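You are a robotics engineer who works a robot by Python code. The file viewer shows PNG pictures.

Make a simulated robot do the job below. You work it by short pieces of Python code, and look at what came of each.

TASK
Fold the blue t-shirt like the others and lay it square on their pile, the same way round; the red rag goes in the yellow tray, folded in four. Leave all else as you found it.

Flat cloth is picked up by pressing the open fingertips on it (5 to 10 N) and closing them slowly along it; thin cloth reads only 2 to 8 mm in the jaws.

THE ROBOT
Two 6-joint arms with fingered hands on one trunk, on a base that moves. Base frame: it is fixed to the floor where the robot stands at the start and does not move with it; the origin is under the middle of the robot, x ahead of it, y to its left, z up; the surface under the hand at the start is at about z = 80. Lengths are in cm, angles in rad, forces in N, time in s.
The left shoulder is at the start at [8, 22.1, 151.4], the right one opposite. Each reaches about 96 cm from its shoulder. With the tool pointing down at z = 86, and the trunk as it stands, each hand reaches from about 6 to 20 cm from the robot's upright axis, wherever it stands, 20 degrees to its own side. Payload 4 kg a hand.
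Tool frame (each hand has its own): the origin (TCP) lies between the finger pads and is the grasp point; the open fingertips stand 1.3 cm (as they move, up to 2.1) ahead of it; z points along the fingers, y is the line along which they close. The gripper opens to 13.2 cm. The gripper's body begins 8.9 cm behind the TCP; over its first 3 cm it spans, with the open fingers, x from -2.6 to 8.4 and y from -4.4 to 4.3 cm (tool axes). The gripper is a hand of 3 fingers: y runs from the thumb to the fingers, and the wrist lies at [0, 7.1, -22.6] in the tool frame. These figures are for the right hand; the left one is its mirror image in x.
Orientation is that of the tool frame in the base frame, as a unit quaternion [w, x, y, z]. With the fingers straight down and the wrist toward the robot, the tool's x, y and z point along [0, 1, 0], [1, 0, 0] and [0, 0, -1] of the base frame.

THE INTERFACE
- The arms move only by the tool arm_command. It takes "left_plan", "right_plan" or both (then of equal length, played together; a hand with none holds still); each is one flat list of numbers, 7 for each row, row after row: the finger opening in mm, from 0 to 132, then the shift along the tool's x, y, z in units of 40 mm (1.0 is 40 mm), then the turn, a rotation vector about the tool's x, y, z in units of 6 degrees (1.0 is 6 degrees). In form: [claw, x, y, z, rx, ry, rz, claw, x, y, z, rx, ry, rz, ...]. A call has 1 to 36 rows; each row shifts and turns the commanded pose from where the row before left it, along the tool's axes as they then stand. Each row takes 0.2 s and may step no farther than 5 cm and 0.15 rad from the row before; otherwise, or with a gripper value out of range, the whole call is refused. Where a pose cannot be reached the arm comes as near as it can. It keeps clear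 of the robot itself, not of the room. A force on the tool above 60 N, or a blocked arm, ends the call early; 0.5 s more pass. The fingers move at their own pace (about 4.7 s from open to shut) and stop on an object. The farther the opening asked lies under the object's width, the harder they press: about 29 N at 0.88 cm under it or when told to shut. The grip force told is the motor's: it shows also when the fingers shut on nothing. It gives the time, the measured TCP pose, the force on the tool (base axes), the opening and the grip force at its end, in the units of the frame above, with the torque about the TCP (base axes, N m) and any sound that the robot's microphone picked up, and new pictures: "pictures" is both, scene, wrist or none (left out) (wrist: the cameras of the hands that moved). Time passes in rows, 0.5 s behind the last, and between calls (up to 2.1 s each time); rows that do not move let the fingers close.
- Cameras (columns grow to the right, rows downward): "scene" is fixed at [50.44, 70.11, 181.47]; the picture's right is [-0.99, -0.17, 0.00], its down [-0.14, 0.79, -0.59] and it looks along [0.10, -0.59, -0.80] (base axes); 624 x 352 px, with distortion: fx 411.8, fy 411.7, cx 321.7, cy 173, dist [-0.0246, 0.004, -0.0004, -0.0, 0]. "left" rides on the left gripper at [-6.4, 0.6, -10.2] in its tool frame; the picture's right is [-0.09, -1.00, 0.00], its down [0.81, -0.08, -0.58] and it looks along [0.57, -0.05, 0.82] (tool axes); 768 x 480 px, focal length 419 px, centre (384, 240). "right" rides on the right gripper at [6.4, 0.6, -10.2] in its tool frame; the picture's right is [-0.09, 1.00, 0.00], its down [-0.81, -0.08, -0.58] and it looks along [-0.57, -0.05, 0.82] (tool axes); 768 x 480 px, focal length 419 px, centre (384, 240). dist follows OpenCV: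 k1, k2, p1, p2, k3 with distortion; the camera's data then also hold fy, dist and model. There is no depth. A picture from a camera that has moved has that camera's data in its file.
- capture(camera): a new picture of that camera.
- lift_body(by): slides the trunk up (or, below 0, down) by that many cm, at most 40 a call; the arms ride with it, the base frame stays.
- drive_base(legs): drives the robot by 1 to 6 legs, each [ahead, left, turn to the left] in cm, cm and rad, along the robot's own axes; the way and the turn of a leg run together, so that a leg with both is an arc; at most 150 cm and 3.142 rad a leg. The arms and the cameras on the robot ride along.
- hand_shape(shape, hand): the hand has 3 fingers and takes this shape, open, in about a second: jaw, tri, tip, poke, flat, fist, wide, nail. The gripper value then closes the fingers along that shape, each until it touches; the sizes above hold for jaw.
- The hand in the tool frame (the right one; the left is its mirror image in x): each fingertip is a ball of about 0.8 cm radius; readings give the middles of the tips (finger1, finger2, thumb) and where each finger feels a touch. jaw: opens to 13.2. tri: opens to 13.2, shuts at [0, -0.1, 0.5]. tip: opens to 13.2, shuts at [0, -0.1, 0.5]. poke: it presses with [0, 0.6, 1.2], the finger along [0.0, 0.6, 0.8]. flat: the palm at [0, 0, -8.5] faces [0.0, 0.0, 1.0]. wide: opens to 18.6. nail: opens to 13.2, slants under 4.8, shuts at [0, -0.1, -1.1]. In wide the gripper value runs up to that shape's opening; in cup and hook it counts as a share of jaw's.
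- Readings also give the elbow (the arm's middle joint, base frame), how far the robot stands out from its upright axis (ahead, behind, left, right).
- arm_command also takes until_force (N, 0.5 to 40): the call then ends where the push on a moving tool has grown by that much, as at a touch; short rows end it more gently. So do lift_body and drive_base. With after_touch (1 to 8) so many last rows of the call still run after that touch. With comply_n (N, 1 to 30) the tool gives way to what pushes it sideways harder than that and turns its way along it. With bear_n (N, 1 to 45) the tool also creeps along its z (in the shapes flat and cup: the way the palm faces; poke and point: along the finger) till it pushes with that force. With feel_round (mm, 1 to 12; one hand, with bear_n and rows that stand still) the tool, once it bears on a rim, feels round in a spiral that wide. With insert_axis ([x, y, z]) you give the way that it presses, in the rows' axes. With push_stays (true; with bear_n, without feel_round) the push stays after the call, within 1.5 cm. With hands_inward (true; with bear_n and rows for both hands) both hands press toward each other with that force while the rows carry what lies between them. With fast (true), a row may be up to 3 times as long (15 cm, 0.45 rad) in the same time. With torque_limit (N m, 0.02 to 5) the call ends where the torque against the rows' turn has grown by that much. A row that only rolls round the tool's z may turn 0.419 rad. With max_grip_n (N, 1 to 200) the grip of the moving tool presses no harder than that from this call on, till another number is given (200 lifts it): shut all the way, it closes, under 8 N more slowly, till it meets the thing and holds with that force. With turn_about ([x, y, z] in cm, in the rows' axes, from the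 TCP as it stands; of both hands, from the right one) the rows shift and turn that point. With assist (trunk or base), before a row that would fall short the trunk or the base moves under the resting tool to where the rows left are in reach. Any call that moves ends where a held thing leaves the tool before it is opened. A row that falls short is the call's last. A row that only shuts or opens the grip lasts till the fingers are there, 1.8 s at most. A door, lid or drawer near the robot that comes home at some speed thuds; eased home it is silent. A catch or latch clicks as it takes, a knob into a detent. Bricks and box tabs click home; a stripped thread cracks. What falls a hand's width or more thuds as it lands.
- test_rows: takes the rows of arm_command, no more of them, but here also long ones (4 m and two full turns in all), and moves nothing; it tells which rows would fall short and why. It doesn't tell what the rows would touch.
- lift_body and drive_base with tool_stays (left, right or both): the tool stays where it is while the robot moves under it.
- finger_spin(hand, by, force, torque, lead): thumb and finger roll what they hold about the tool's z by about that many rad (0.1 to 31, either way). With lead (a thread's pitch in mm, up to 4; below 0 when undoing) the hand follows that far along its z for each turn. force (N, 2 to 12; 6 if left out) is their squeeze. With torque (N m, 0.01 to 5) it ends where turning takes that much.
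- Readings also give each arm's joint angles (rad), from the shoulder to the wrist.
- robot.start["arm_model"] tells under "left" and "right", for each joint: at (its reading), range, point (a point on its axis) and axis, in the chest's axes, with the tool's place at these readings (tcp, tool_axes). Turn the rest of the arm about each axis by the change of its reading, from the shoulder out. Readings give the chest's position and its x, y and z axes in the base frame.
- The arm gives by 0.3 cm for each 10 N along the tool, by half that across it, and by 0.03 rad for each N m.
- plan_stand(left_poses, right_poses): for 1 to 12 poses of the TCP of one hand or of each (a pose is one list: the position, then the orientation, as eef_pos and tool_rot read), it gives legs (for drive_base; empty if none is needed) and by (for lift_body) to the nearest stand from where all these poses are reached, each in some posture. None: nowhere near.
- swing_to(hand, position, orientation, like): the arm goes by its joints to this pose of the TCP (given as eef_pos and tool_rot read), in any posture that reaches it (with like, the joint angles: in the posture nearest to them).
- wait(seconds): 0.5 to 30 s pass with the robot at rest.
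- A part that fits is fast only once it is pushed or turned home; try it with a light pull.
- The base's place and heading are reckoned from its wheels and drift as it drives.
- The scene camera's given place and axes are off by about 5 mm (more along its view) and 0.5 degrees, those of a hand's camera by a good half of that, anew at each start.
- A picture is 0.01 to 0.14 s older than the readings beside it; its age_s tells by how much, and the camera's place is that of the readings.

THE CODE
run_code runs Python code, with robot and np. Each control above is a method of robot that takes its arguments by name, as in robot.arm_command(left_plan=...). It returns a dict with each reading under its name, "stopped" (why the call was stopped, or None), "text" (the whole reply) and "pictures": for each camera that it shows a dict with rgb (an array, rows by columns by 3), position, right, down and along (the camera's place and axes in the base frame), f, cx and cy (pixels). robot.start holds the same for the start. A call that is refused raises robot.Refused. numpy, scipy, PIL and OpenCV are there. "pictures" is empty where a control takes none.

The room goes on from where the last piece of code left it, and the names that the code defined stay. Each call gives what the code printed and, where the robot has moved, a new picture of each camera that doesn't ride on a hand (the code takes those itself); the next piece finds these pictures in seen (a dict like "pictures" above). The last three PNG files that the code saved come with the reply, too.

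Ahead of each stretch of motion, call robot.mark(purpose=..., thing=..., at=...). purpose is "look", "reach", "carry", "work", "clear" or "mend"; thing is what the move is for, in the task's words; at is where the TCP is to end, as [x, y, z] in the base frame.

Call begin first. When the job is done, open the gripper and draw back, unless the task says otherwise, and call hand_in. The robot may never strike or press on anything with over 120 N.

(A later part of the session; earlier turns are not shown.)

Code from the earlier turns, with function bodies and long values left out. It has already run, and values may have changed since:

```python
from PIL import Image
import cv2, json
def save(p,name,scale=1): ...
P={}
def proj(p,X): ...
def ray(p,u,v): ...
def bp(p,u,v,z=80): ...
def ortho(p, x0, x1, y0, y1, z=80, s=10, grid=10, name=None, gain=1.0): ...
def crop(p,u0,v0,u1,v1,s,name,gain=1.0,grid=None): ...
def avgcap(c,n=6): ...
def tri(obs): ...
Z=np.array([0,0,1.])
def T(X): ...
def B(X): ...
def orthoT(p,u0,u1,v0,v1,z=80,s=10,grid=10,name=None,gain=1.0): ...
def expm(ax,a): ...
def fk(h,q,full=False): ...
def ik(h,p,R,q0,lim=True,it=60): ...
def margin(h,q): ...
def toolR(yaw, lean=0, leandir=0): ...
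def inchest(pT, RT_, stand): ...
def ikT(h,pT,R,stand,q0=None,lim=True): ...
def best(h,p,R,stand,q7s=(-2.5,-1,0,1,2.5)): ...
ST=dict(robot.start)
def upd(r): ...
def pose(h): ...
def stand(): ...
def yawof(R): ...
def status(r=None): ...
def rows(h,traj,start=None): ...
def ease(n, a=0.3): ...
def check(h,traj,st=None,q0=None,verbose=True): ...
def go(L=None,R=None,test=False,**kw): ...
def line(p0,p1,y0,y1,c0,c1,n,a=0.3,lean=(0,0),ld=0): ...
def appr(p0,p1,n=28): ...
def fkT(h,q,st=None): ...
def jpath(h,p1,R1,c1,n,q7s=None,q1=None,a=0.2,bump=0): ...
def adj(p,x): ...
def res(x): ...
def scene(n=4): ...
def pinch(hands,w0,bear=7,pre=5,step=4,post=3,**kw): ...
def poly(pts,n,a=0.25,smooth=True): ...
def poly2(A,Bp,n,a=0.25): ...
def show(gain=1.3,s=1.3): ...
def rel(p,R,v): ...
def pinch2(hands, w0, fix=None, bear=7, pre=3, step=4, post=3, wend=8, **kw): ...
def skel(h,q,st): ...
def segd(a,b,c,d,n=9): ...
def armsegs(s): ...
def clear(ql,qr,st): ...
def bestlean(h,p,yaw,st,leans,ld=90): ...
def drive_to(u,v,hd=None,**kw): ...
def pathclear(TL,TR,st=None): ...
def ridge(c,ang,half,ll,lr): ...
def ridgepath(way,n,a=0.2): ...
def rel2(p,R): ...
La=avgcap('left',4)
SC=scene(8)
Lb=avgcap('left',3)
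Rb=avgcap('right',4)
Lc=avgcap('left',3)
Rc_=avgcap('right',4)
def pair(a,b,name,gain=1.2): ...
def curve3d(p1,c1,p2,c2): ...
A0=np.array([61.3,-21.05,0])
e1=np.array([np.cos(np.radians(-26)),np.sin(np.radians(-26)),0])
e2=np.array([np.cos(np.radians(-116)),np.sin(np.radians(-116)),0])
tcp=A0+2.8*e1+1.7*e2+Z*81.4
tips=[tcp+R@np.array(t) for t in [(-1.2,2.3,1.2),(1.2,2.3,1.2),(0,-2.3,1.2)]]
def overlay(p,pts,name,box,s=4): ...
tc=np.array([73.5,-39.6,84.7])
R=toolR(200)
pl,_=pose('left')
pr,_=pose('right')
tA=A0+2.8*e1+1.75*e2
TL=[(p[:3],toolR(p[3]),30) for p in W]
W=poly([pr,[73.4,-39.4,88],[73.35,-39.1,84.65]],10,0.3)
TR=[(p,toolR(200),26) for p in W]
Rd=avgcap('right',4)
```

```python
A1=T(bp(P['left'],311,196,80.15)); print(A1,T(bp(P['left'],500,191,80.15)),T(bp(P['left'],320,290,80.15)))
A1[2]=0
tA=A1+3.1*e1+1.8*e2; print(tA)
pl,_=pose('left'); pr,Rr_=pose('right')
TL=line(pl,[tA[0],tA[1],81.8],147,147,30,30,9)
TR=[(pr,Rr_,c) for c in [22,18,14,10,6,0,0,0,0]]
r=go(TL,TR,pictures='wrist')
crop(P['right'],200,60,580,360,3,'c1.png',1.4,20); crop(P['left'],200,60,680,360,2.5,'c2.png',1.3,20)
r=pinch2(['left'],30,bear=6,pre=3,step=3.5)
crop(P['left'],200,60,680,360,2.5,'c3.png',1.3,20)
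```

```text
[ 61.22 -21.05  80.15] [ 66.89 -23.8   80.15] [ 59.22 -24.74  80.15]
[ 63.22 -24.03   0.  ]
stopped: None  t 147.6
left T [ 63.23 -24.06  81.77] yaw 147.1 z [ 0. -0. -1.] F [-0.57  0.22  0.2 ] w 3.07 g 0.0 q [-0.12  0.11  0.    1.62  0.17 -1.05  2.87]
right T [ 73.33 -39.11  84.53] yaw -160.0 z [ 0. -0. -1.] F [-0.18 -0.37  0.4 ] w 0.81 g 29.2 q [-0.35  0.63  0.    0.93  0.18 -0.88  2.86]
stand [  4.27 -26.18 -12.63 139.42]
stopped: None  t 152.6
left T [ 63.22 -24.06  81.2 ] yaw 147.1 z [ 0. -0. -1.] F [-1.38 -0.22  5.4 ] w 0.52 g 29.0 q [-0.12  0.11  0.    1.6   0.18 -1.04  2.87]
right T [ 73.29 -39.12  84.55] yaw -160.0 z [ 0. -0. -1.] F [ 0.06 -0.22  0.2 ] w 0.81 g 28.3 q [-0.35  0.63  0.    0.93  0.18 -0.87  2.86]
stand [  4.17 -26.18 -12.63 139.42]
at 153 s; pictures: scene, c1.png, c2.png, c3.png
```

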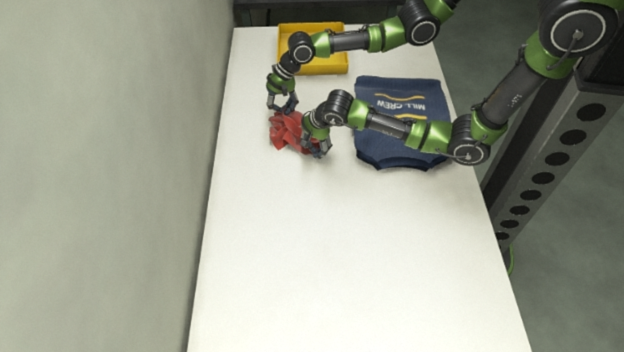

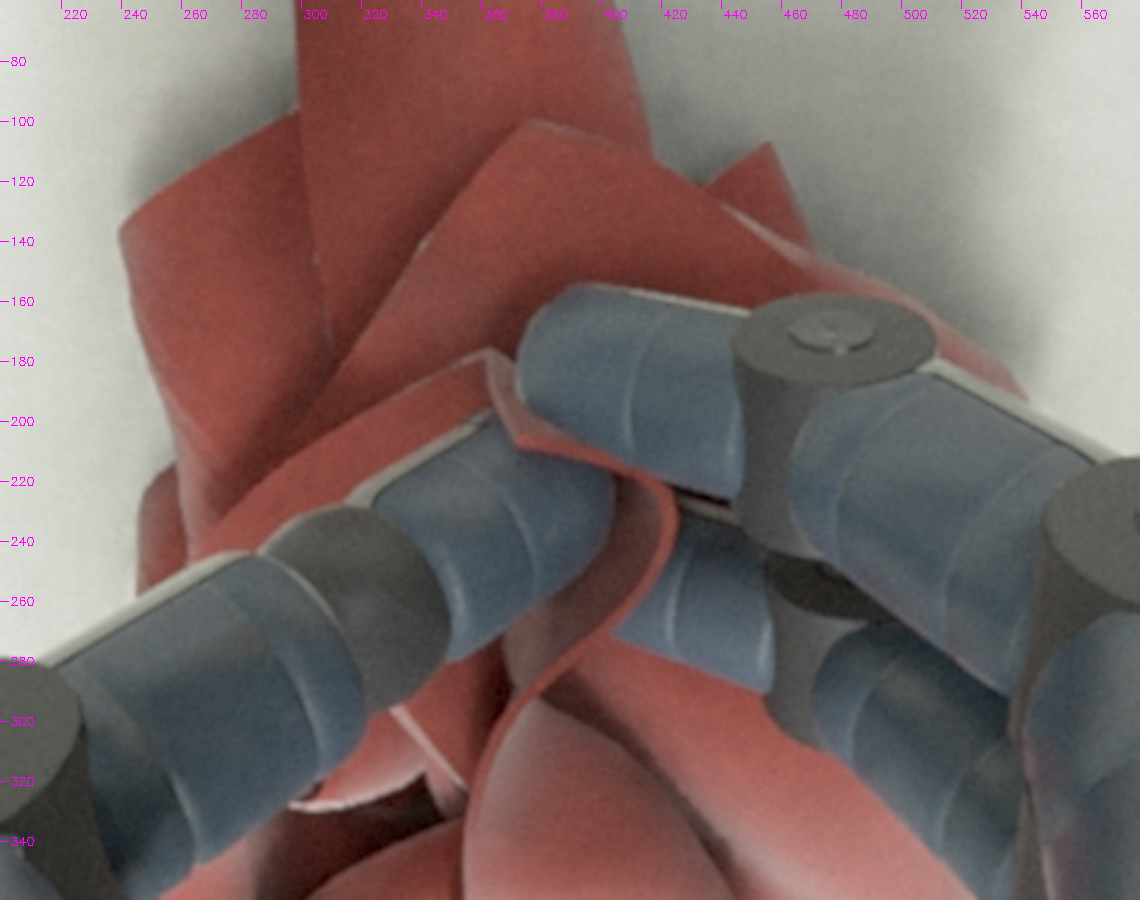

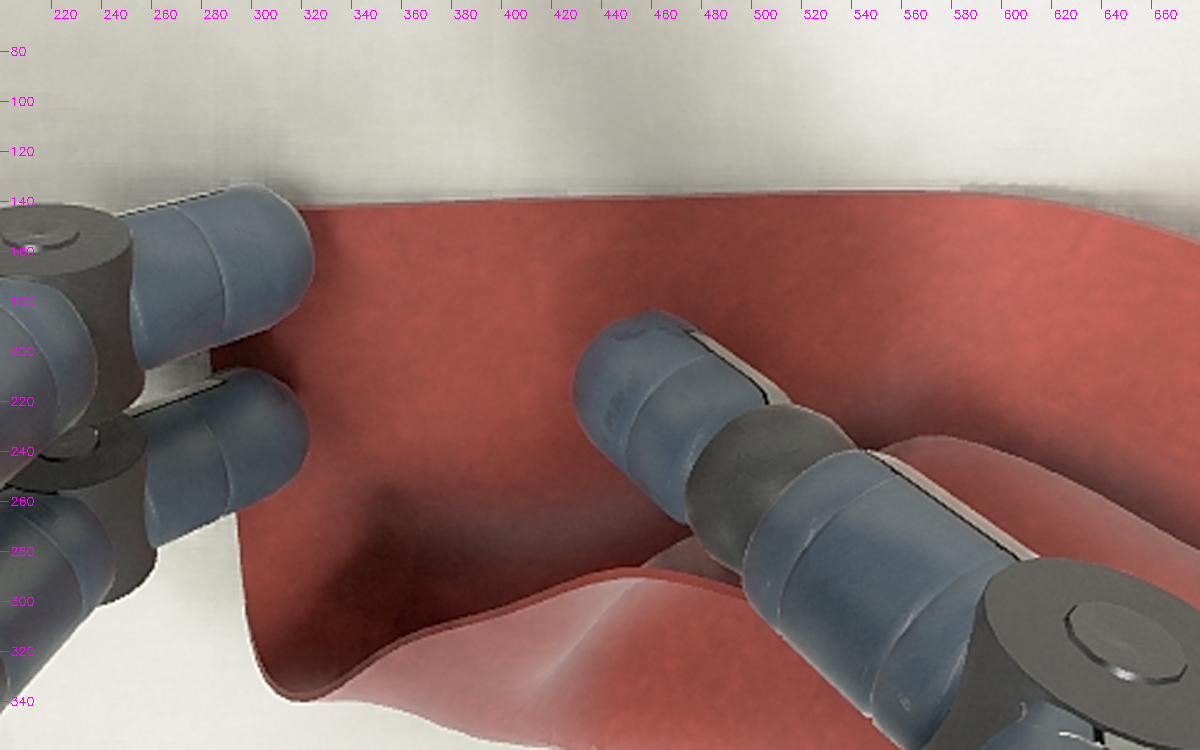

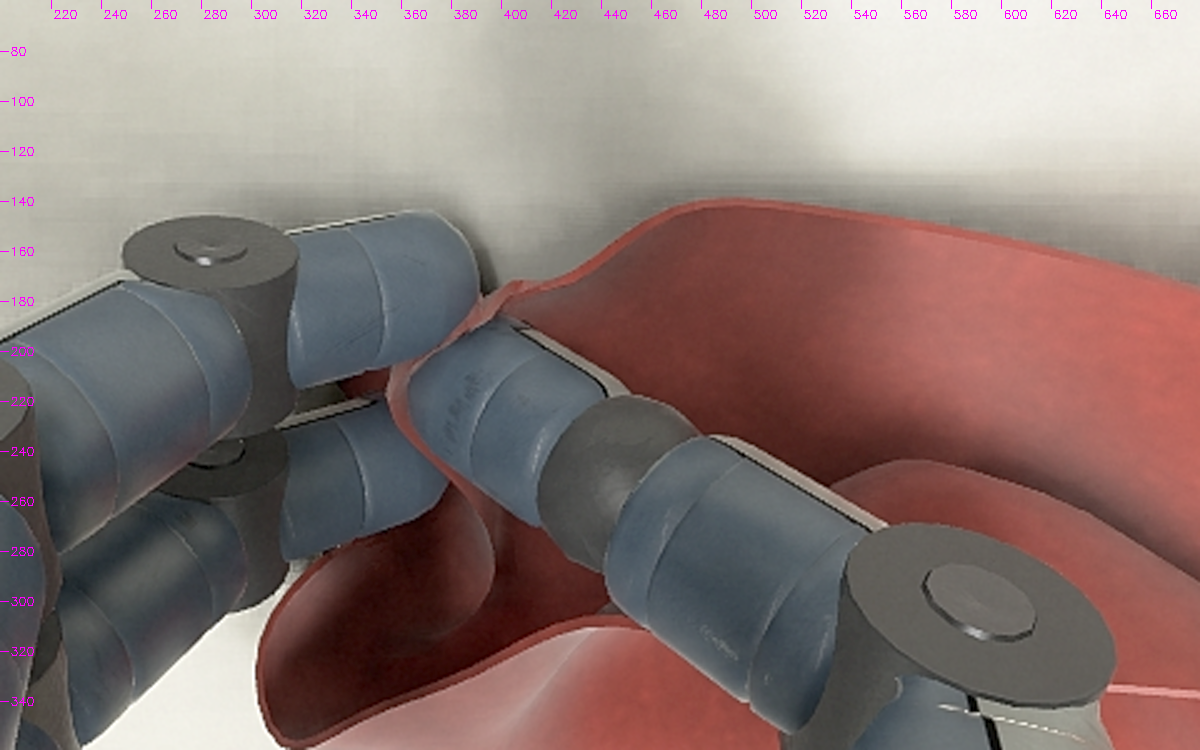

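```python
robot.mark(purpose='work',thing='red rag, lift and spread it by two corners',at=[float(x) for x in B([62,-15,118])])
pl,_=pose('left'); pr,_=pose('right')
A,Bq=poly2([[*pl,147],[63,-22.5,87,147],[62.5,-18.5,103,147],[62,-15.5,118,145]],[[*pr,200],[73,-39.3,90,200],[67,-40,104,200],[62,-40.5,118,200]],22)
TL=[(p[:3],toolR(p[3]),0) for p in A]; TR=[(p[:3],toolR(p[3]),0) for p in Bq]
check('left',TL); check('right',TR); print(pathclear(TL,TR))
t=go(TL,TR,test=True)
if 'every row' in t['text']:
    r=go(TL,TR,pictures='wrist'); show(1.2)
    SC=scene(); crop(SC,220,0,420,200,5,'c1.png',1.2,10)
```

```text
left maxerr 2.94 at 21 min margin 0.00 at 18 max dq 0.06 step 2.10 turn 0.006 q end [ 0.09  0.58  0.    2.19  0.36 -2.01  2.95]
right maxerr 0.48 at 21 min margin 0.00 at 17 max dq 0.08 step 2.04 turn 0.004 q end [-0.36  0.71  0.    1.87  0.14 -1.9   3.  ]
[8.5  9.27]
left hand would fall short: row 19, 20, 21 (row 19: joint 5 at its end (1 is at the shoulder); short by 0.8 cm and 0.0 rad; the last pose is in reach with the trunk moved by 5.0 cm; with assist the robot looks for a place from which the rows are in reach)
left fingertips at the last pose, as now bent (base frame): [[63.8, -1.0, 117.4], [62.8, -3.1, 117.4], [64.2, -2.5, 117.6]]
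right fingertips at the last pose, as now bent (base frame): [[69.4, -28.0, 117.8], [67.8, -26.2, 117.7], [69.5, -26.5, 118.1]]
at 153 s; pictures: scene
```

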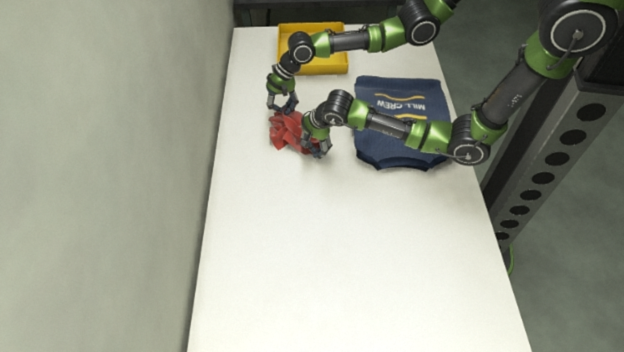

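```python
r=upd(robot.lift_body(by=9)); status(r)
pl,_=pose('left'); pr,_=pose('right')
A,Bq=poly2([[*pl,147],[62.7,-19.5,104,145],[62,-15.5,118,142]],[[*pr,200],[67.5,-40,106,203],[62,-40.5,118,206]],18)
TL=[(p[:3],toolR(p[3]),0) for p in A]; TR=[(p[:3],toolR(p[3]),0) for p in Bq]
check('left',TL); check('right',TR); print(pathclear(TL,TR))
t=go(TL,TR,test=True)
if 'every row' in t['text']:
    r=go(TL,TR,pictures='wrist'); show(1.2)
    SC=scene(); crop(SC,220,0,420,200,5,'c1.png',1.2,10)
```

```text
stopped: None  t 154.2
left T [ 63.17 -23.96  89.86] yaw 147.1 z [ 0.  0. -1.] F [-0.49  0.1   0.  ] w 0.52 g 28.9 q [-0.12  0.11  0.    1.6   0.18 -1.03  2.86]
right T [ 73.25 -39.09  93.42] yaw -160.0 z [ 0. -0. -1.] F [ 0.17 -0.14 -0.3 ] w 0.81 g 28.6 q [-0.35  0.63  0.    0.93  0.18 -0.87  2.86]
stand [  4.24 -26.18 -12.63 148.39]
left maxerr 0.00 at 0 min margin 0.12 at 17 max dq 0.06 step 1.99 turn 0.008 q end [ 0.1   0.36  0.    2.16  0.36 -1.88  2.82]
right maxerr 0.00 at 17 min margin 0.09 at 17 max dq 0.09 step 1.87 turn 0.007 q end [-0.34  0.54  0.    1.85  0.21 -1.71  2.91]
[8.57 9.21]
every row is in reach
left fingertips at the last pose, as now bent (base frame): [[63.9, -1.0, 117.8], [62.8, -3.1, 117.8], [64.3, -2.5, 118.0]]
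right fingertips at the last pose, as now bent (base frame): [[69.5, -28.0, 117.9], [67.8, -26.3, 117.8], [69.5, -26.5, 118.2]]
stopped: None  t 158.3
left T [ 61.98 -15.5  117.98] yaw 141.9 z [ 0.  0. -1.] F [-0.73 -0.05 -0.5 ] w 0.52 g 29.1 q [ 0.09  0.36  0.    2.18  0.36 -1.89  2.83]
right T [ 62.08 -40.57 118.14] yaw -154.1 z [-0.  0. -1.] F [ 0.17 -0.14 -0.5 ] w 0.81 g 29.1 q [-0.33  0.54  0.    1.87  0.22 -1.73  2.92]
stand [  4.3  -26.16 -12.63 148.37]
at 159 s; pictures: scene, left.png, right.png, c1.png
```

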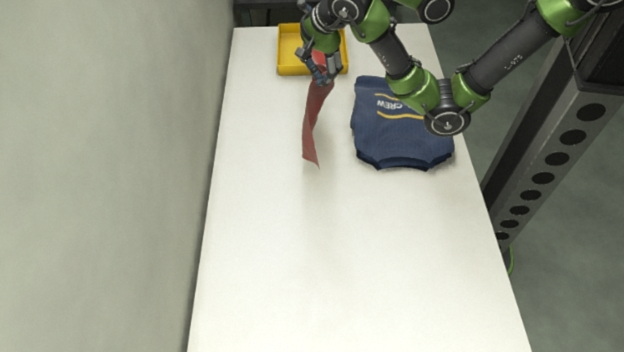

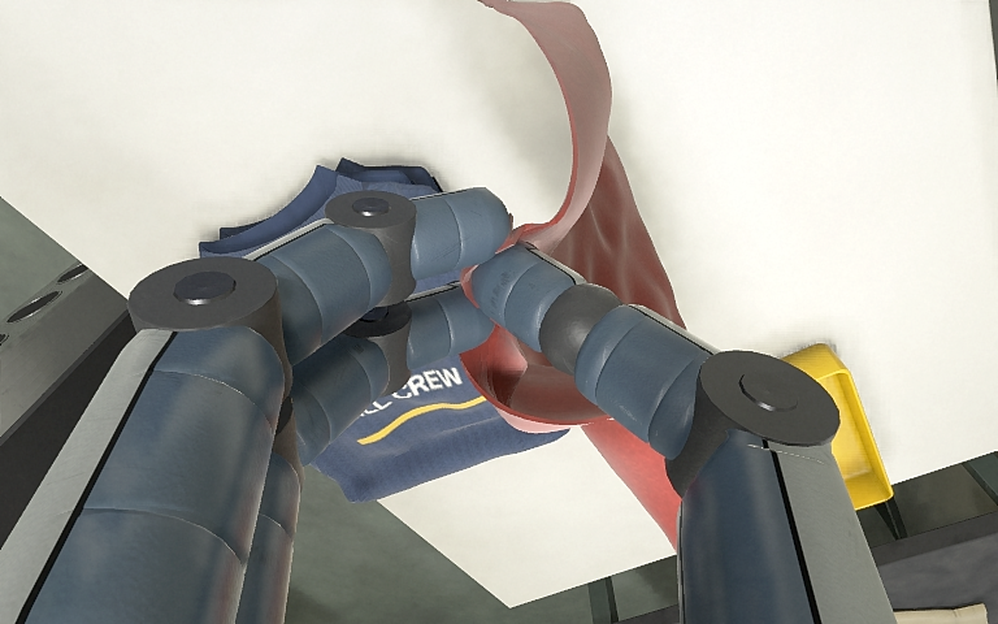

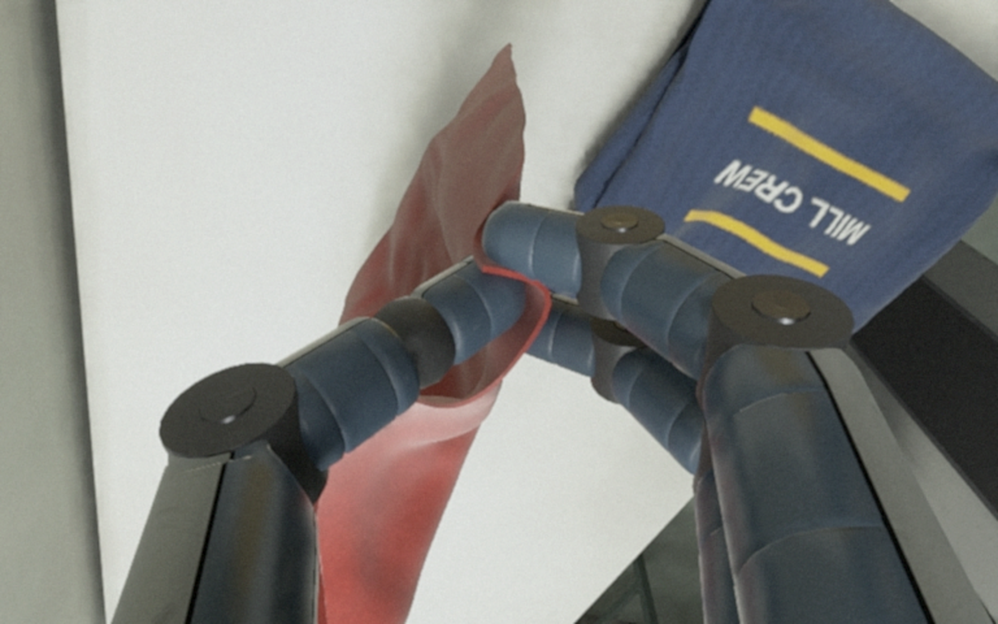

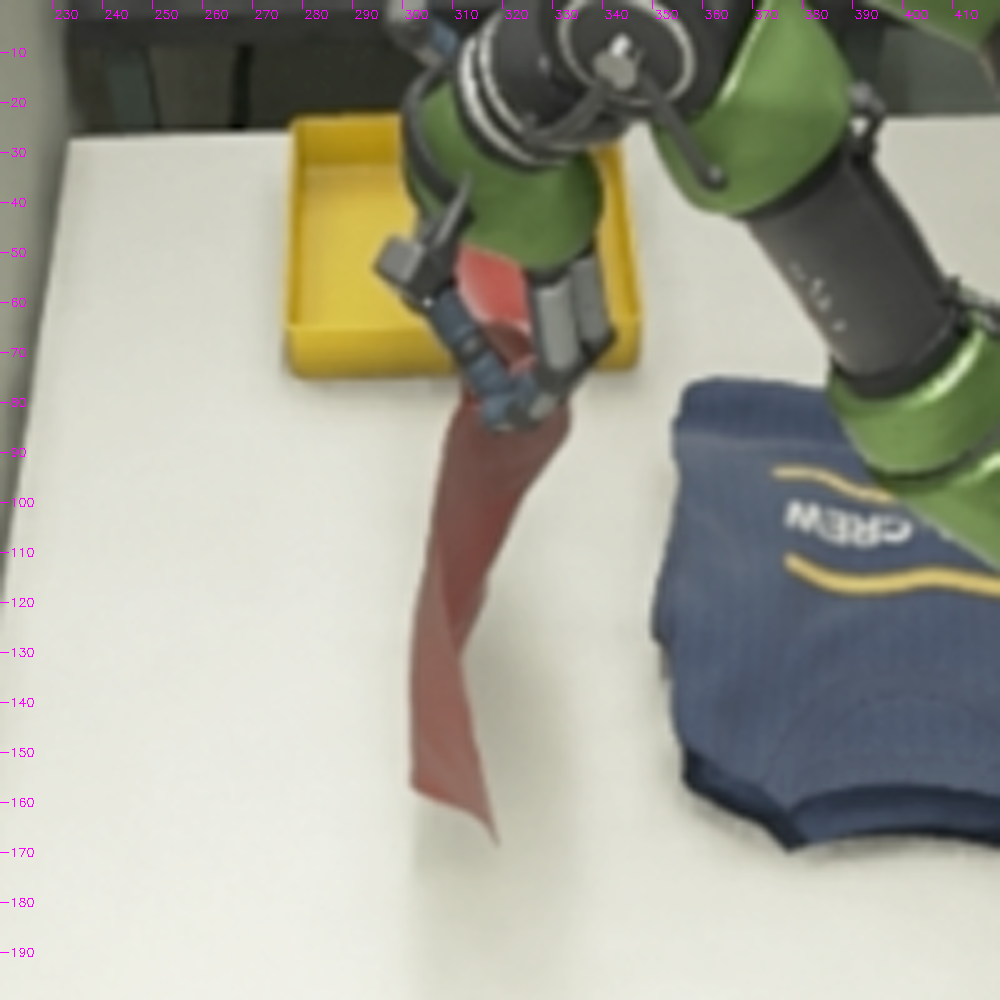

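```python
Lh=avgcap('left',2); Rh=avgcap('right',3)
X,e=tri([(SC,319.3,168),(Lh,476/1.3,-2)]); print('LB',T(X),e)
for z in [82,84,86,88]: print(z,T(bp(SC,319.3,168,z)),T(bp(Rh,510/1.3,43/1.3,z)))
crop(Lh,330,0,560,440,2.5,'c1.png',1.3,20); crop(Rh,220,0,460,480,2.2,'c2.png',1.3,20)
pl,_=pose('left'); pr,_=pose('right')
for nm,p in [('L',Lh),('R',Rh)]:
    print(nm,[np.round(proj(p,B(pl+(pr-pl)*k-Z*s))) for k,s in [(0.3,0.5),(0.5,0.5),(0.5,5),(0.5,8),(1,0.5),(0,0.5)]])
```

```text
LB [ 62.4  -12.18  88.29] [np.float64(0.09216637127505393), np.float64(0.09216637127505795)]
82 [ 62.41 -16.86  82.  ] [ 61.   -40.15  82.  ]
84 [ 62.44 -15.37  84.  ] [ 61.15 -40.43  84.  ]
86 [ 62.46 -13.88  86.  ] [ 61.29 -40.71  86.  ]
88 [ 62.49 -12.39  88.  ] [ 61.44 -40.99  88.  ]
L [array([492., 354.]), array([540., 418.]), array([514., 340.]), array([501., 300.]), array([619., 523.]), array([385., 213.])]
R [array([268., 478.]), array([289., 428.]), array([304., 351.]), array([312., 312.]), array([384., 211.]), array([244., 532.])]
at 160 s; pictures: c1.png, c2.png
```

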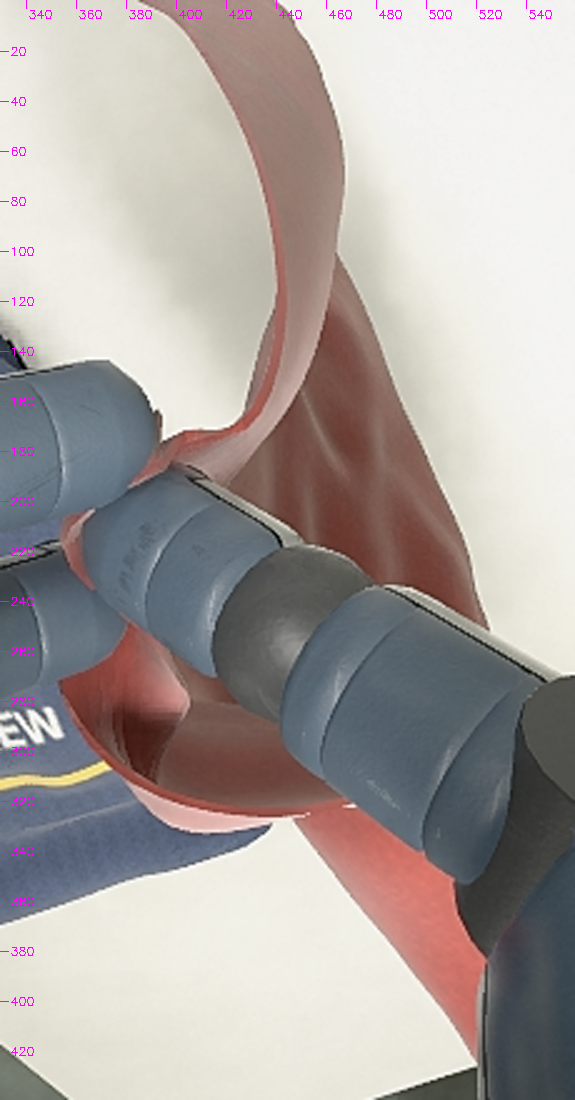

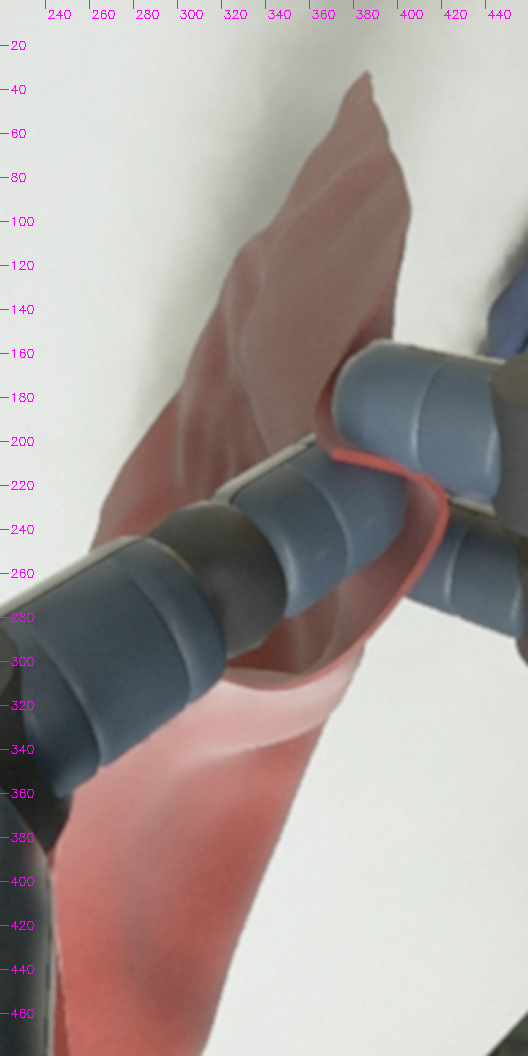

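```python
robot.mark(purpose='carry',thing='red rag, to the free part of the table for folding',at=[float(x) for x in B([46,28,114])])
x,y,th=ST['robot x, y, heading']; cur=T([x,y,0])
r=drive_to(cur[0]-1,cur[1]+42)
pl,_=pose('left'); pr,_=pose('right'); vc=(pl[1]+pr[1])/2; print(vc)
TL=line(pl,[47,vc+13.7,114],142,142,0,0,14); TR=line(pr,[47,vc-13.7,114],206,205,0,0,14)
check('left',TL); check('right',TR); print(pathclear(TL,TR))
t=go(TL,TR,test=True)
```

```text
stopped: None  t 162.9
left T [ 61.04  25.47 118.09] yaw 141.6 z [-0.  0. -1.] F [-0.86  0.28  0.1 ] w 0.52 g 28.5 q [ 0.09  0.36  0.    2.18  0.35 -1.9   2.83]
right T [ 61.     0.39 118.09] yaw -154.4 z [-0.  0. -1.] F [ 0.37 -0.18 -0.3 ] w 0.81 g 29.5 q [-0.33  0.54  0.    1.87  0.22 -1.73  2.92]
stand [  3.28  15.06 -12.63 148.37]
12.925512349975017
left maxerr 0.01 at 12 min margin 0.02 at 13 max dq 0.04 step 1.34 turn 0.007 q end [ 0.07 -0.03  0.    2.55  0.34 -1.88  2.84]
right maxerr 0.01 at 12 min margin 0.05 at 13 max dq 0.04 step 1.33 turn 0.007 q end [-0.35  0.17  0.    2.29  0.2  -1.79  2.95]
[15.12  7.33]
every row is in reach
left fingertips at the last pose, as now bent (base frame): [[40.5, 37.3, 113.7], [39.3, 35.2, 113.7], [40.9, 35.8, 113.9]]
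right fingertips at the last pose, as now bent (base frame): [[46.5, 8.0, 113.8], [44.7, 9.7, 113.7], [46.4, 9.4, 114.1]]
at 163 s; pictures: scene
```

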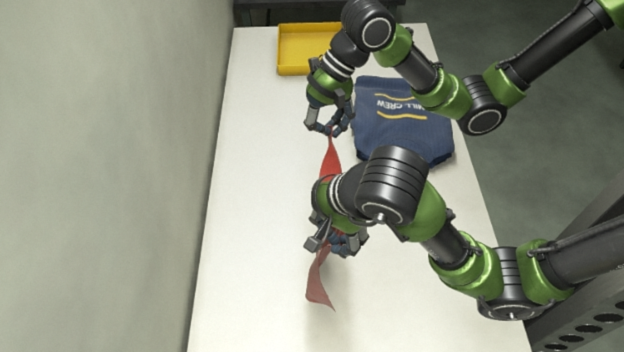

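```python
TL=line(pl,[48.5,vc+13.7,113.5],141.6,142,0,0,14); TR=line(pr,[48.5,vc-13.7,113.5],205.6,205,0,0,14)
check('left',TL); check('right',TR)
r=go(TL,TR); r=upd(robot.wait(seconds=0.8)); print(r['left_mean force'] if 'left_mean force' in r else r['left_wrist_force'], r.get('right_mean force',r['right_wrist_force']))
Lh=avgcap('left',2); Rh=avgcap('right',3); P['left']=Lh; P['right']=Rh; show(1.2)
SC=scene(); crop(SC,260,70,500,352,3.5,'c1.png',1.2,10)
```

```text
left maxerr 0.01 at 12 min margin 0.06 at 13 max dq 0.04 step 1.22 turn 0.002 q end [ 0.08 -0.    0.    2.5   0.34 -1.85  2.83]
right maxerr 0.01 at 12 min margin 0.06 at 13 max dq 0.04 step 1.22 turn 0.005 q end [-0.35  0.2   0.    2.24  0.2  -1.76  2.94]
stopped: None  t 168.3
left T [ 48.5   26.85 113.47] yaw 142.1 z [ 0.  0. -1.] F [-0.24 -0.15  0.  ] w 0.52 g 29.3 q [ 0.07 -0.01  0.    2.51  0.33 -1.85  2.83]
right T [ 48.49  -0.56 113.5 ] yaw -154.8 z [-0.  0. -1.] F [ 0.36  0.23 -0.2 ] w 0.81 g 29.2 q [-0.34  0.19  0.    2.25  0.21 -1.77  2.94]
stand [  3.13  15.37 -12.57 148.37]
[-0.12, -0.25, -0.17] [0.37, 0.27, -0.13]
at 169 s; pictures: scene, left.png, right.png, c1.png
```

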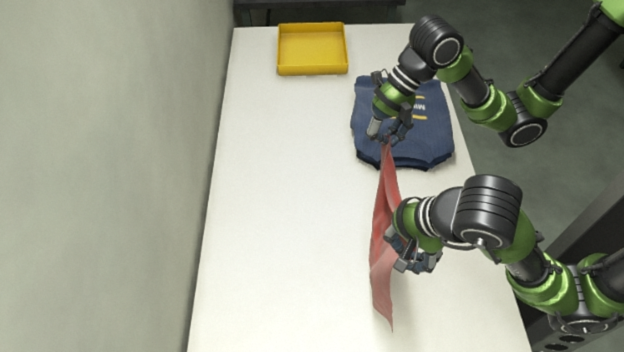

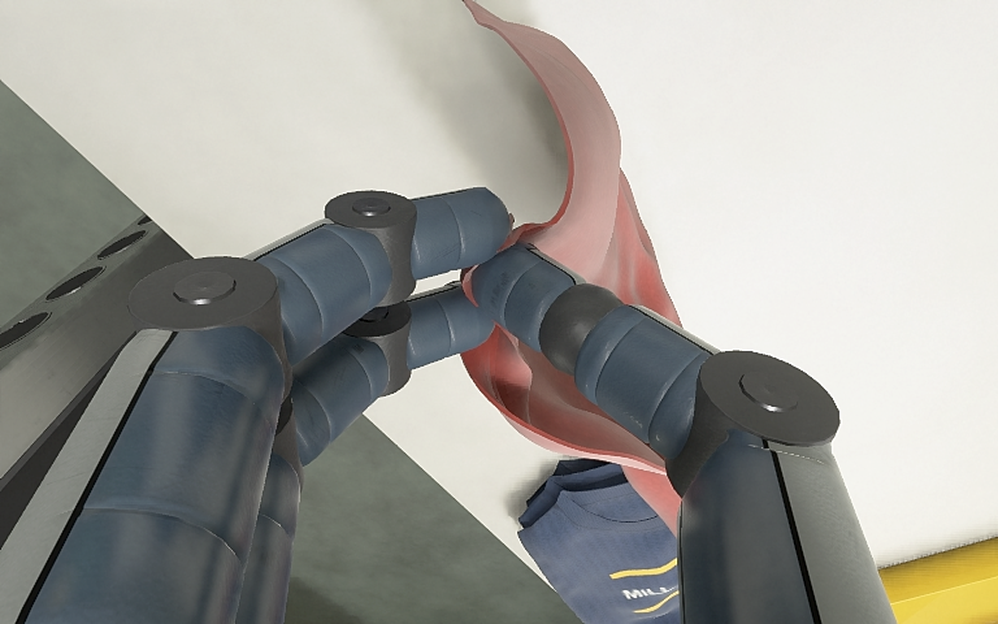

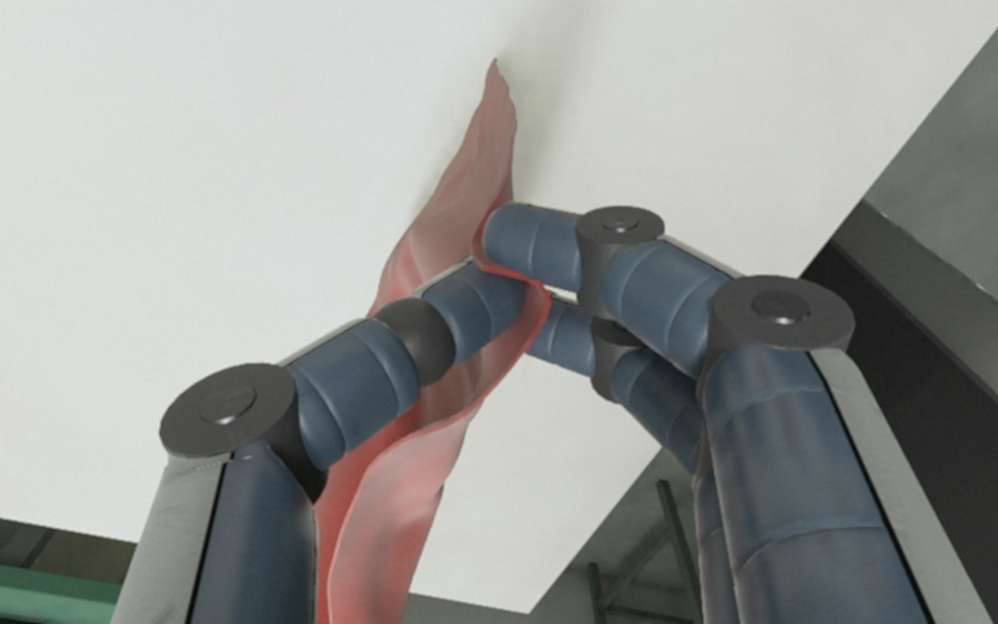

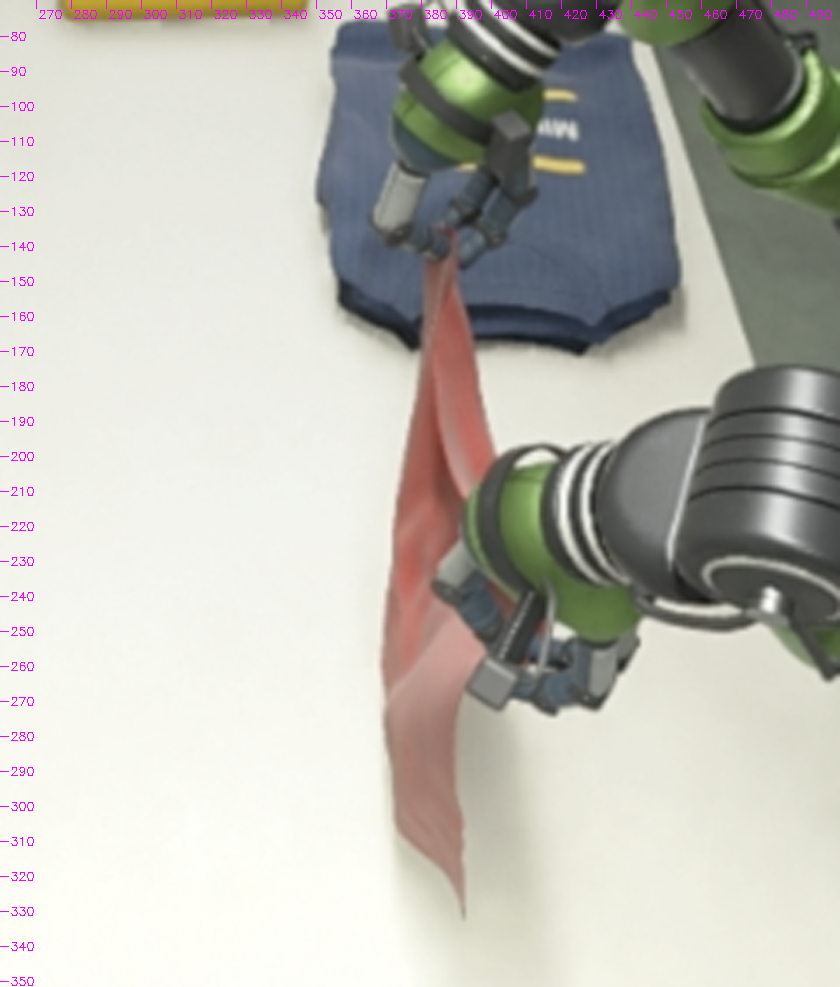

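```python
X,e=tri([(SC,392.5,332.5),(Lh,463/1.3,-0.5)]); print('LB',T(X),e,[T(bp(Rh,495/1.3,58/1.3,z)) for z in (81,82,83)])
pl,_=pose('left'); pr,_=pose('right'); vc=(pl[1]+pr[1])/2
way=[(49.3,111,14.0),(52.5,108,14.2),(60,102.5,14.3),(67,98,14.3)]
A,Bq=poly2([pl]+[[u,vc+h,z] for u,z,h in way],[pr]+[[u,vc-h,z] for u,z,h in way],20)
TL=[(p,toolR(142),0) for p in A]; TR=[(p,toolR(205),0) for p in Bq]
check('left',TL); check('right',TR)
t=go(TL,TR,test=True)
if 'every row' in t['text']:
    robot.mark(purpose='work',thing='red rag, first fold',at=[float(x) for x in B([51,vc+14.3,82.5])])
    r=go(TL,TR,pictures='wrist'); show(1.2)
    SC=scene(); crop(SC,240,90,480,352,4,'c1.png',1.2,10)
```

```text
LB [46.81 30.46 77.51] [np.float64(0.651865977045773), np.float64(0.6518659770457869)] [array([48.39,  0.65, 81.  ]), array([48.45,  0.48, 82.  ]), array([48.5 ,  0.31, 83.  ])]
left maxerr 0.01 at 1 min margin 0.07 at 0 max dq 0.06 step 1.58 turn 0.003 q end [ 0.15  0.23  0.    1.68  0.38 -1.32  2.57]
right maxerr 0.01 at 1 min margin 0.07 at 0 max dq 0.07 step 1.58 turn 0.004 q end [-0.29  0.47  0.    1.33  0.26 -1.14  2.75]
every row is in reach
left fingertips at the last pose, as now bent (base frame): [[60.0, 42.0, 97.7], [58.8, 39.9, 97.7], [60.3, 40.5, 97.9]]
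right fingertips at the last pose, as now bent (base frame): [[66.3, 11.5, 97.9], [64.5, 13.1, 97.7], [66.2, 12.9, 98.2]]
stopped: None  t 173.7
left T [67.02 27.44 97.97] yaw 142.1 z [-0.  0. -1.] F [-1.12  0.03  0.1 ] w 0.52 g 28.8 q [ 0.14  0.22  0.    1.7   0.37 -1.32  2.58]
right T [67.06 -1.27 98.06] yaw -155.3 z [ 0.01 -0.01 -1.  ] F [-0.02 -0.1   0.5 ] w 0.81 g 29.2 q [-0.29  0.45  0.    1.36  0.24 -1.15  2.75]
stand [  3.29  15.37 -12.57 148.37]
at 174 s; pictures: scene, left.png, right.png, c1.png
```

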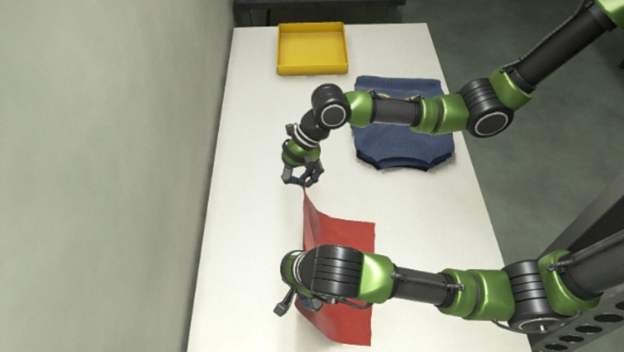

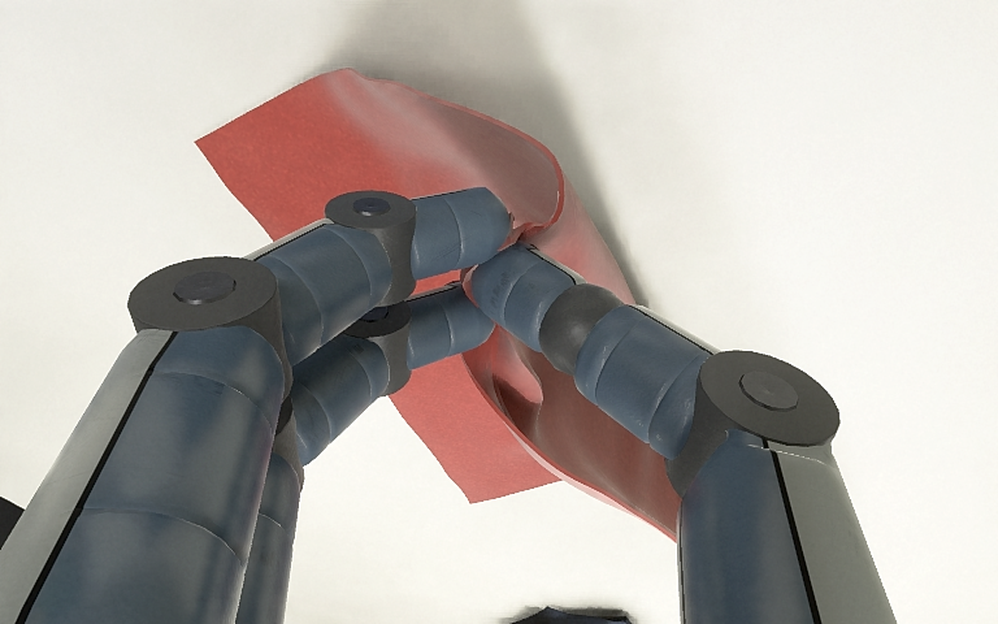

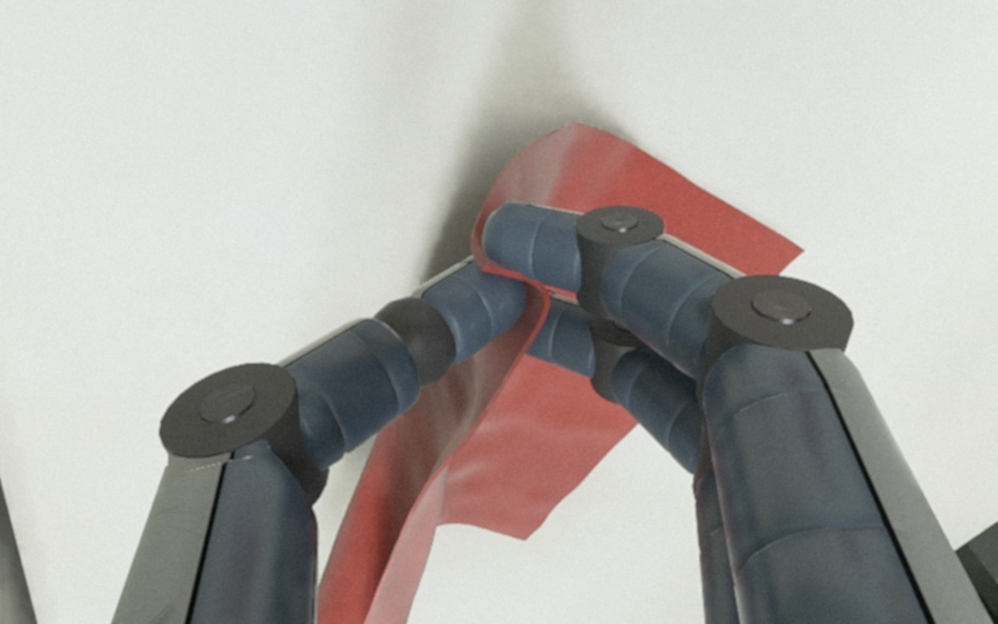

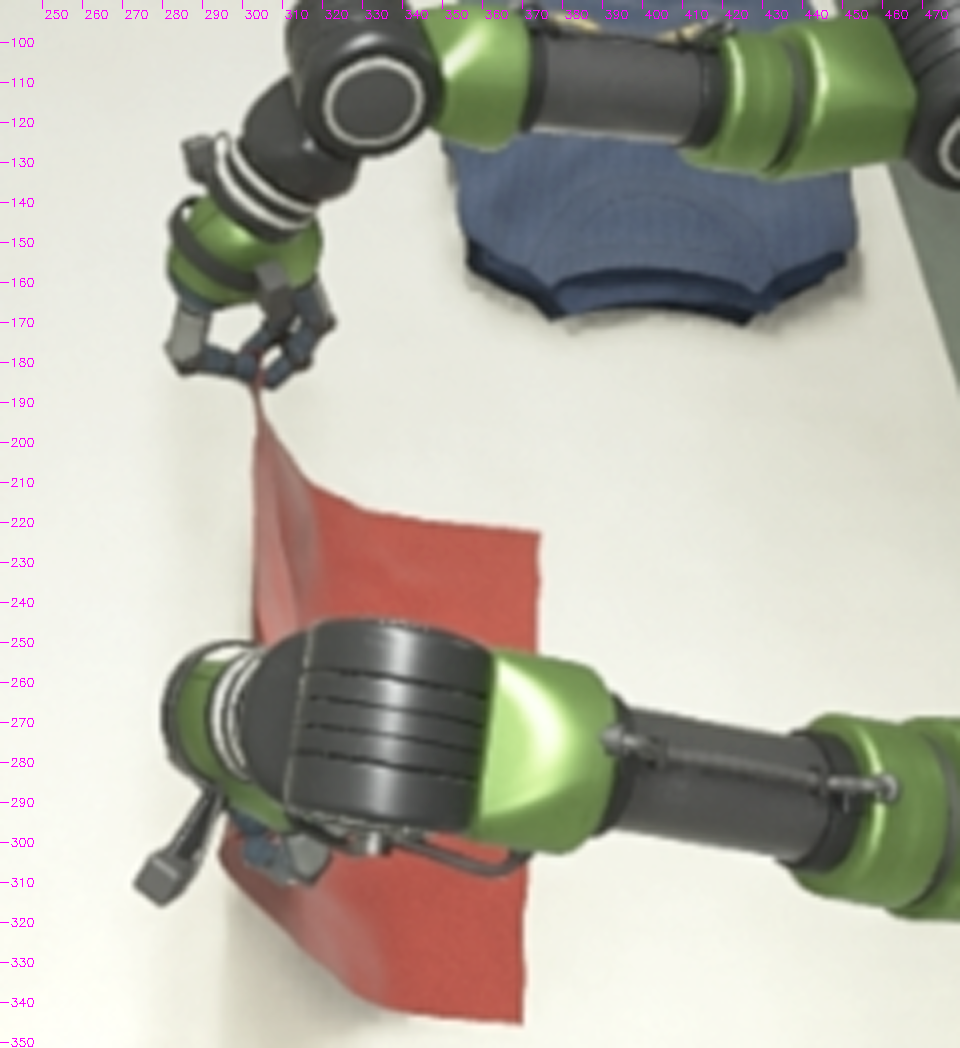

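```python
Lh=avgcap('left',2); Rh=avgcap('right',3)
print('scene',T(bp(SC,370,345.3,80.15)),T(bp(SC,374.3,222.7,80.15)))
print('left',T(bp(Lh,194/1.3,141/1.3,80.15)),T(bp(Lh,470/1.3,503/1.3,80.15)))
print('right',T(bp(Rh,525/1.3,541/1.3,80.15)),T(bp(Rh,804/1.3,250/1.3,80.15)))
a=orthoT(Lh,40,80,-10,40,z=80.15,s=10,grid=5); b=orthoT(Rh,40,80,-10,40,z=80.15,s=10,grid=5); c=orthoT(SC,40,80,-10,40,z=80.15,s=10,grid=5)
Image.fromarray(np.hstack([a,b,c])).save('o1.png')
```

```text
scene [52.28 34.01 80.15] [47.66  1.49 80.15]
left [52.46 33.89 80.15] [47.4   1.27 80.15]
right [52.46 33.46 80.15] [47.5   0.99 80.15]
at 174 s; pictures: o1.png
```

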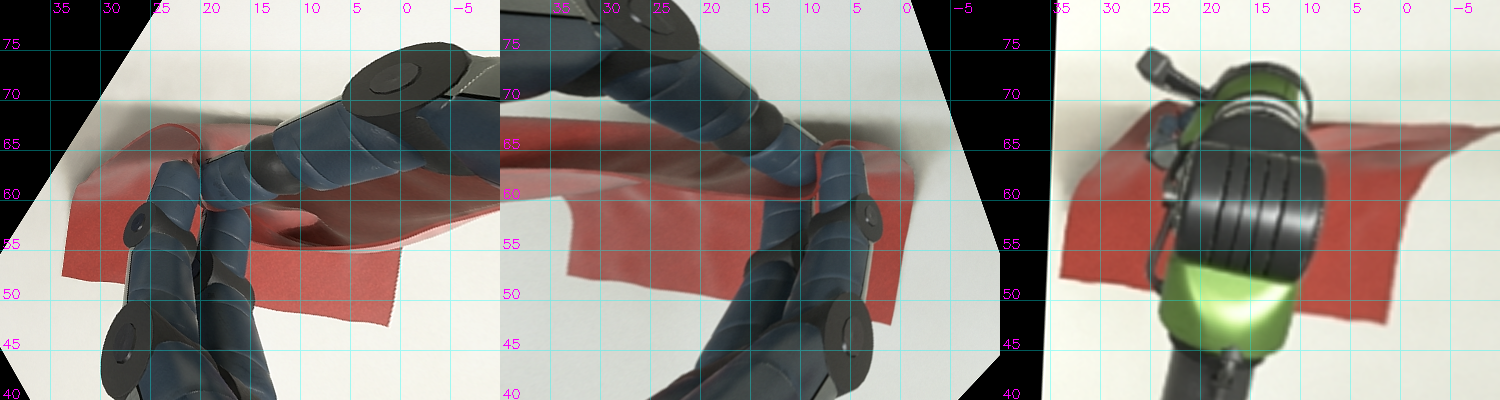

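```python
pl,_=pose('left'); pr,_=pose('right'); st=stand()
for yw in (142,148,154): print('L',yw,ikT('left',[56.6,31.2,82.3],toolR(yw,20,171),st,ST['left_joint angles']))
for yw in (188,194,200): print('R',yw,ikT('right',[49.2,2.8,82.3],toolR(yw,20,171),st,ST['right_joint angles']))
A,Bq=poly2([[*pl,142,0],[68.3,29.0,94.6,144,0],[65,29.9,90.8,147,6],[60,30.7,85.7,150,14],[56.7,31.15,82.5,152,20]],
           [[*pr,204.7,0],[64.7,0.4,96.6,202,0],[59,1.4,92.2,198,6],[53,2.3,86.4,194,14],[49.3,2.85,82.5,192,20]],24,0.22)
TL=[(p[:3],toolR(p[3],p[4],171),0) for p in A]; TR=[(p[:3],toolR(p[3],p[4],171),0) for p in Bq]
print([round(np.linalg.norm(a[0]-b[0]),1) for a,b in zip(TL,TR)])
check('left',TL); check('right',TR); print(pathclear(TL,TR))
t=go(TL,TR,test=True)
```

```text
L 142 (array([ 0.28, -0.24,  0.  ,  1.63,  0.87, -0.66,  1.85]), np.float64(0.0022698710268484108))
L 148 (array([ 0.25, -0.25,  0.  ,  1.64,  0.82, -0.58,  1.98]), np.float64(0.0017090170273568323))
L 154 (array([ 0.23, -0.26,  0.  ,  1.64,  0.74, -0.5 ,  2.14]), np.float64(0.008453531888333634))
R 188 (array([-0.61, -0.14,  0.  ,  1.59, -0.58, -0.51,  3.  ]), np.float64(15.754174088842497))
R 194 (array([-0.57, -0.16,  0.  ,  1.59, -0.41, -0.44,  3.  ]), np.float64(10.33673034280195))
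R 200 (array([-0.54, -0.17,  0.  ,  1.58, -0.21, -0.4 ,  3.  ]), np.float64(4.128465201247421))
[np.float64(28.7), np.float64(28.7), np.float64(28.7), np.float64(28.8), np.float64(28.9), np.float64(29.0), np.float64(29.0), np.float64(29.1), np.float64(29.1), np.float64(29.1), np.float64(29.2), np.float64(29.2), np.float64(29.2), np.float64(29.2), np.float64(29.2), np.float64(29.3), np.float64(29.3), np.float64(29.3), np.float64(29.3), np.float64(29.3), np.float64(29.3), np.float64(29.3), np.float64(29.3), np.float64(29.3)]
left maxerr 0.01 at 5 min margin 0.43 at 0 max dq 0.05 step 1.10 turn 0.025 q end [ 0.24 -0.26  0.    1.65  0.76 -0.53  2.1 ]
right maxerr 12.14 at 23 min margin 0.00 at 12 max dq 0.07 step 1.30 turn 0.026 q end [-0.58 -0.16  0.    1.59 -0.47 -0.47  3.  ]
[18.7   3.39]
right hand would fall short: row 15, 17, 19, 21 (row 15: joint 6 at its end (1 is at the shoulder); short by 1.3 cm and 0.035 rad; another posture of the arm reaches the last pose; with assist the robot looks for a place from which the rows are in reach)
left fingertips at the last pose, as now bent (base frame): [[49.0, 43.5, 82.2], [48.3, 41.2, 81.9], [49.6, 42.1, 82.6]]
right fingertips at the last pose, as now bent (base frame): [[47.7, 11.7, 82.4], [46.5, 13.8, 81.9], [47.9, 13.2, 82.8]]
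at 174 s; pictures: scene
```

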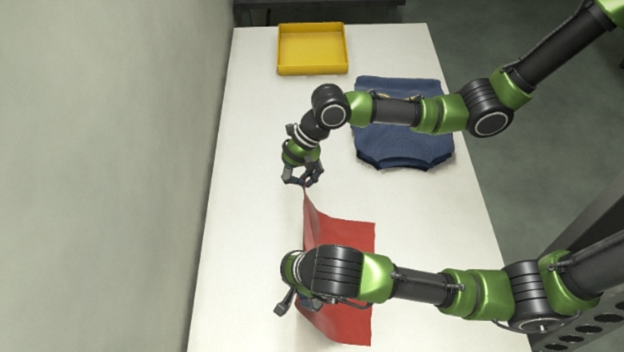

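```python
A,Bq=poly2([[*pl,142,0],[68.3,29.0,94.6,145,0],[65,29.9,90.8,150,6],[60,30.7,85.7,155,14],[56.7,31.15,82.5,158,20]],
           [[*pr,204.7,0],[64.7,0.4,96.6,204,0],[59,1.4,92.2,204,5],[53,2.3,86.4,204,11],[49.3,2.85,82.5,204,15]],24,0.22)
TL=[(p[:3],toolR(p[3],p[4],p[3]),0) for p in A]; TR=[(p[:3],toolR(p[3],p[4],p[3]),0) for p in Bq]
check('left',TL); check('right',TR); print(pathclear(TL,TR))
t=go(TL,TR,test=True)
if 'every row' in t['text']:
    r=go(TL,TR,pictures='wrist'); show(1.2)
    SC=scene(); orthoT(SC,35,80,-10,40,z=80.6,s=16,grid=5,name='o1.png')
```

```text
left maxerr 0.01 at 5 min margin 0.43 at 0 max dq 0.05 step 1.10 turn 0.028 q end [ 0.27 -0.25  0.    1.64  0.8  -0.53  2.18]
right maxerr 0.01 at 3 min margin 0.19 at 6 max dq 0.04 step 1.30 turn 0.019 q end [-0.4  -0.14  0.    1.58  0.4  -0.53  2.65]
[18.7   3.29]
every row is in reach
left fingertips at the last pose, as now bent (base frame): [[48.9, 43.4, 82.1], [48.4, 41.1, 82.0], [49.6, 42.1, 82.6]]
right fingertips at the last pose, as now bent (base frame): [[48.0, 11.9, 82.3], [46.3, 13.6, 82.1], [47.9, 13.2, 82.8]]
stopped: None  t 179.0
left T [56.77 31.06 82.52] yaw 157.7 z [ 0.32 -0.13 -0.94] F [-0.57  0.22  1.  ] w 0.52 g 28.9 q [ 0.27 -0.25  0.    1.64  0.81 -0.53  2.18]
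right T [49.21  2.84 82.6 ] yaw -155.8 z [ 0.23  0.11 -0.97] F [ 0.19  0.88 -0.1 ] w 0.81 g 28.6 q [-0.39 -0.15  0.    1.59  0.41 -0.54  2.64]
stand [  3.05  15.38 -12.57 148.37]
at 179 s; pictures: scene, left.png, right.png, o1.png
```

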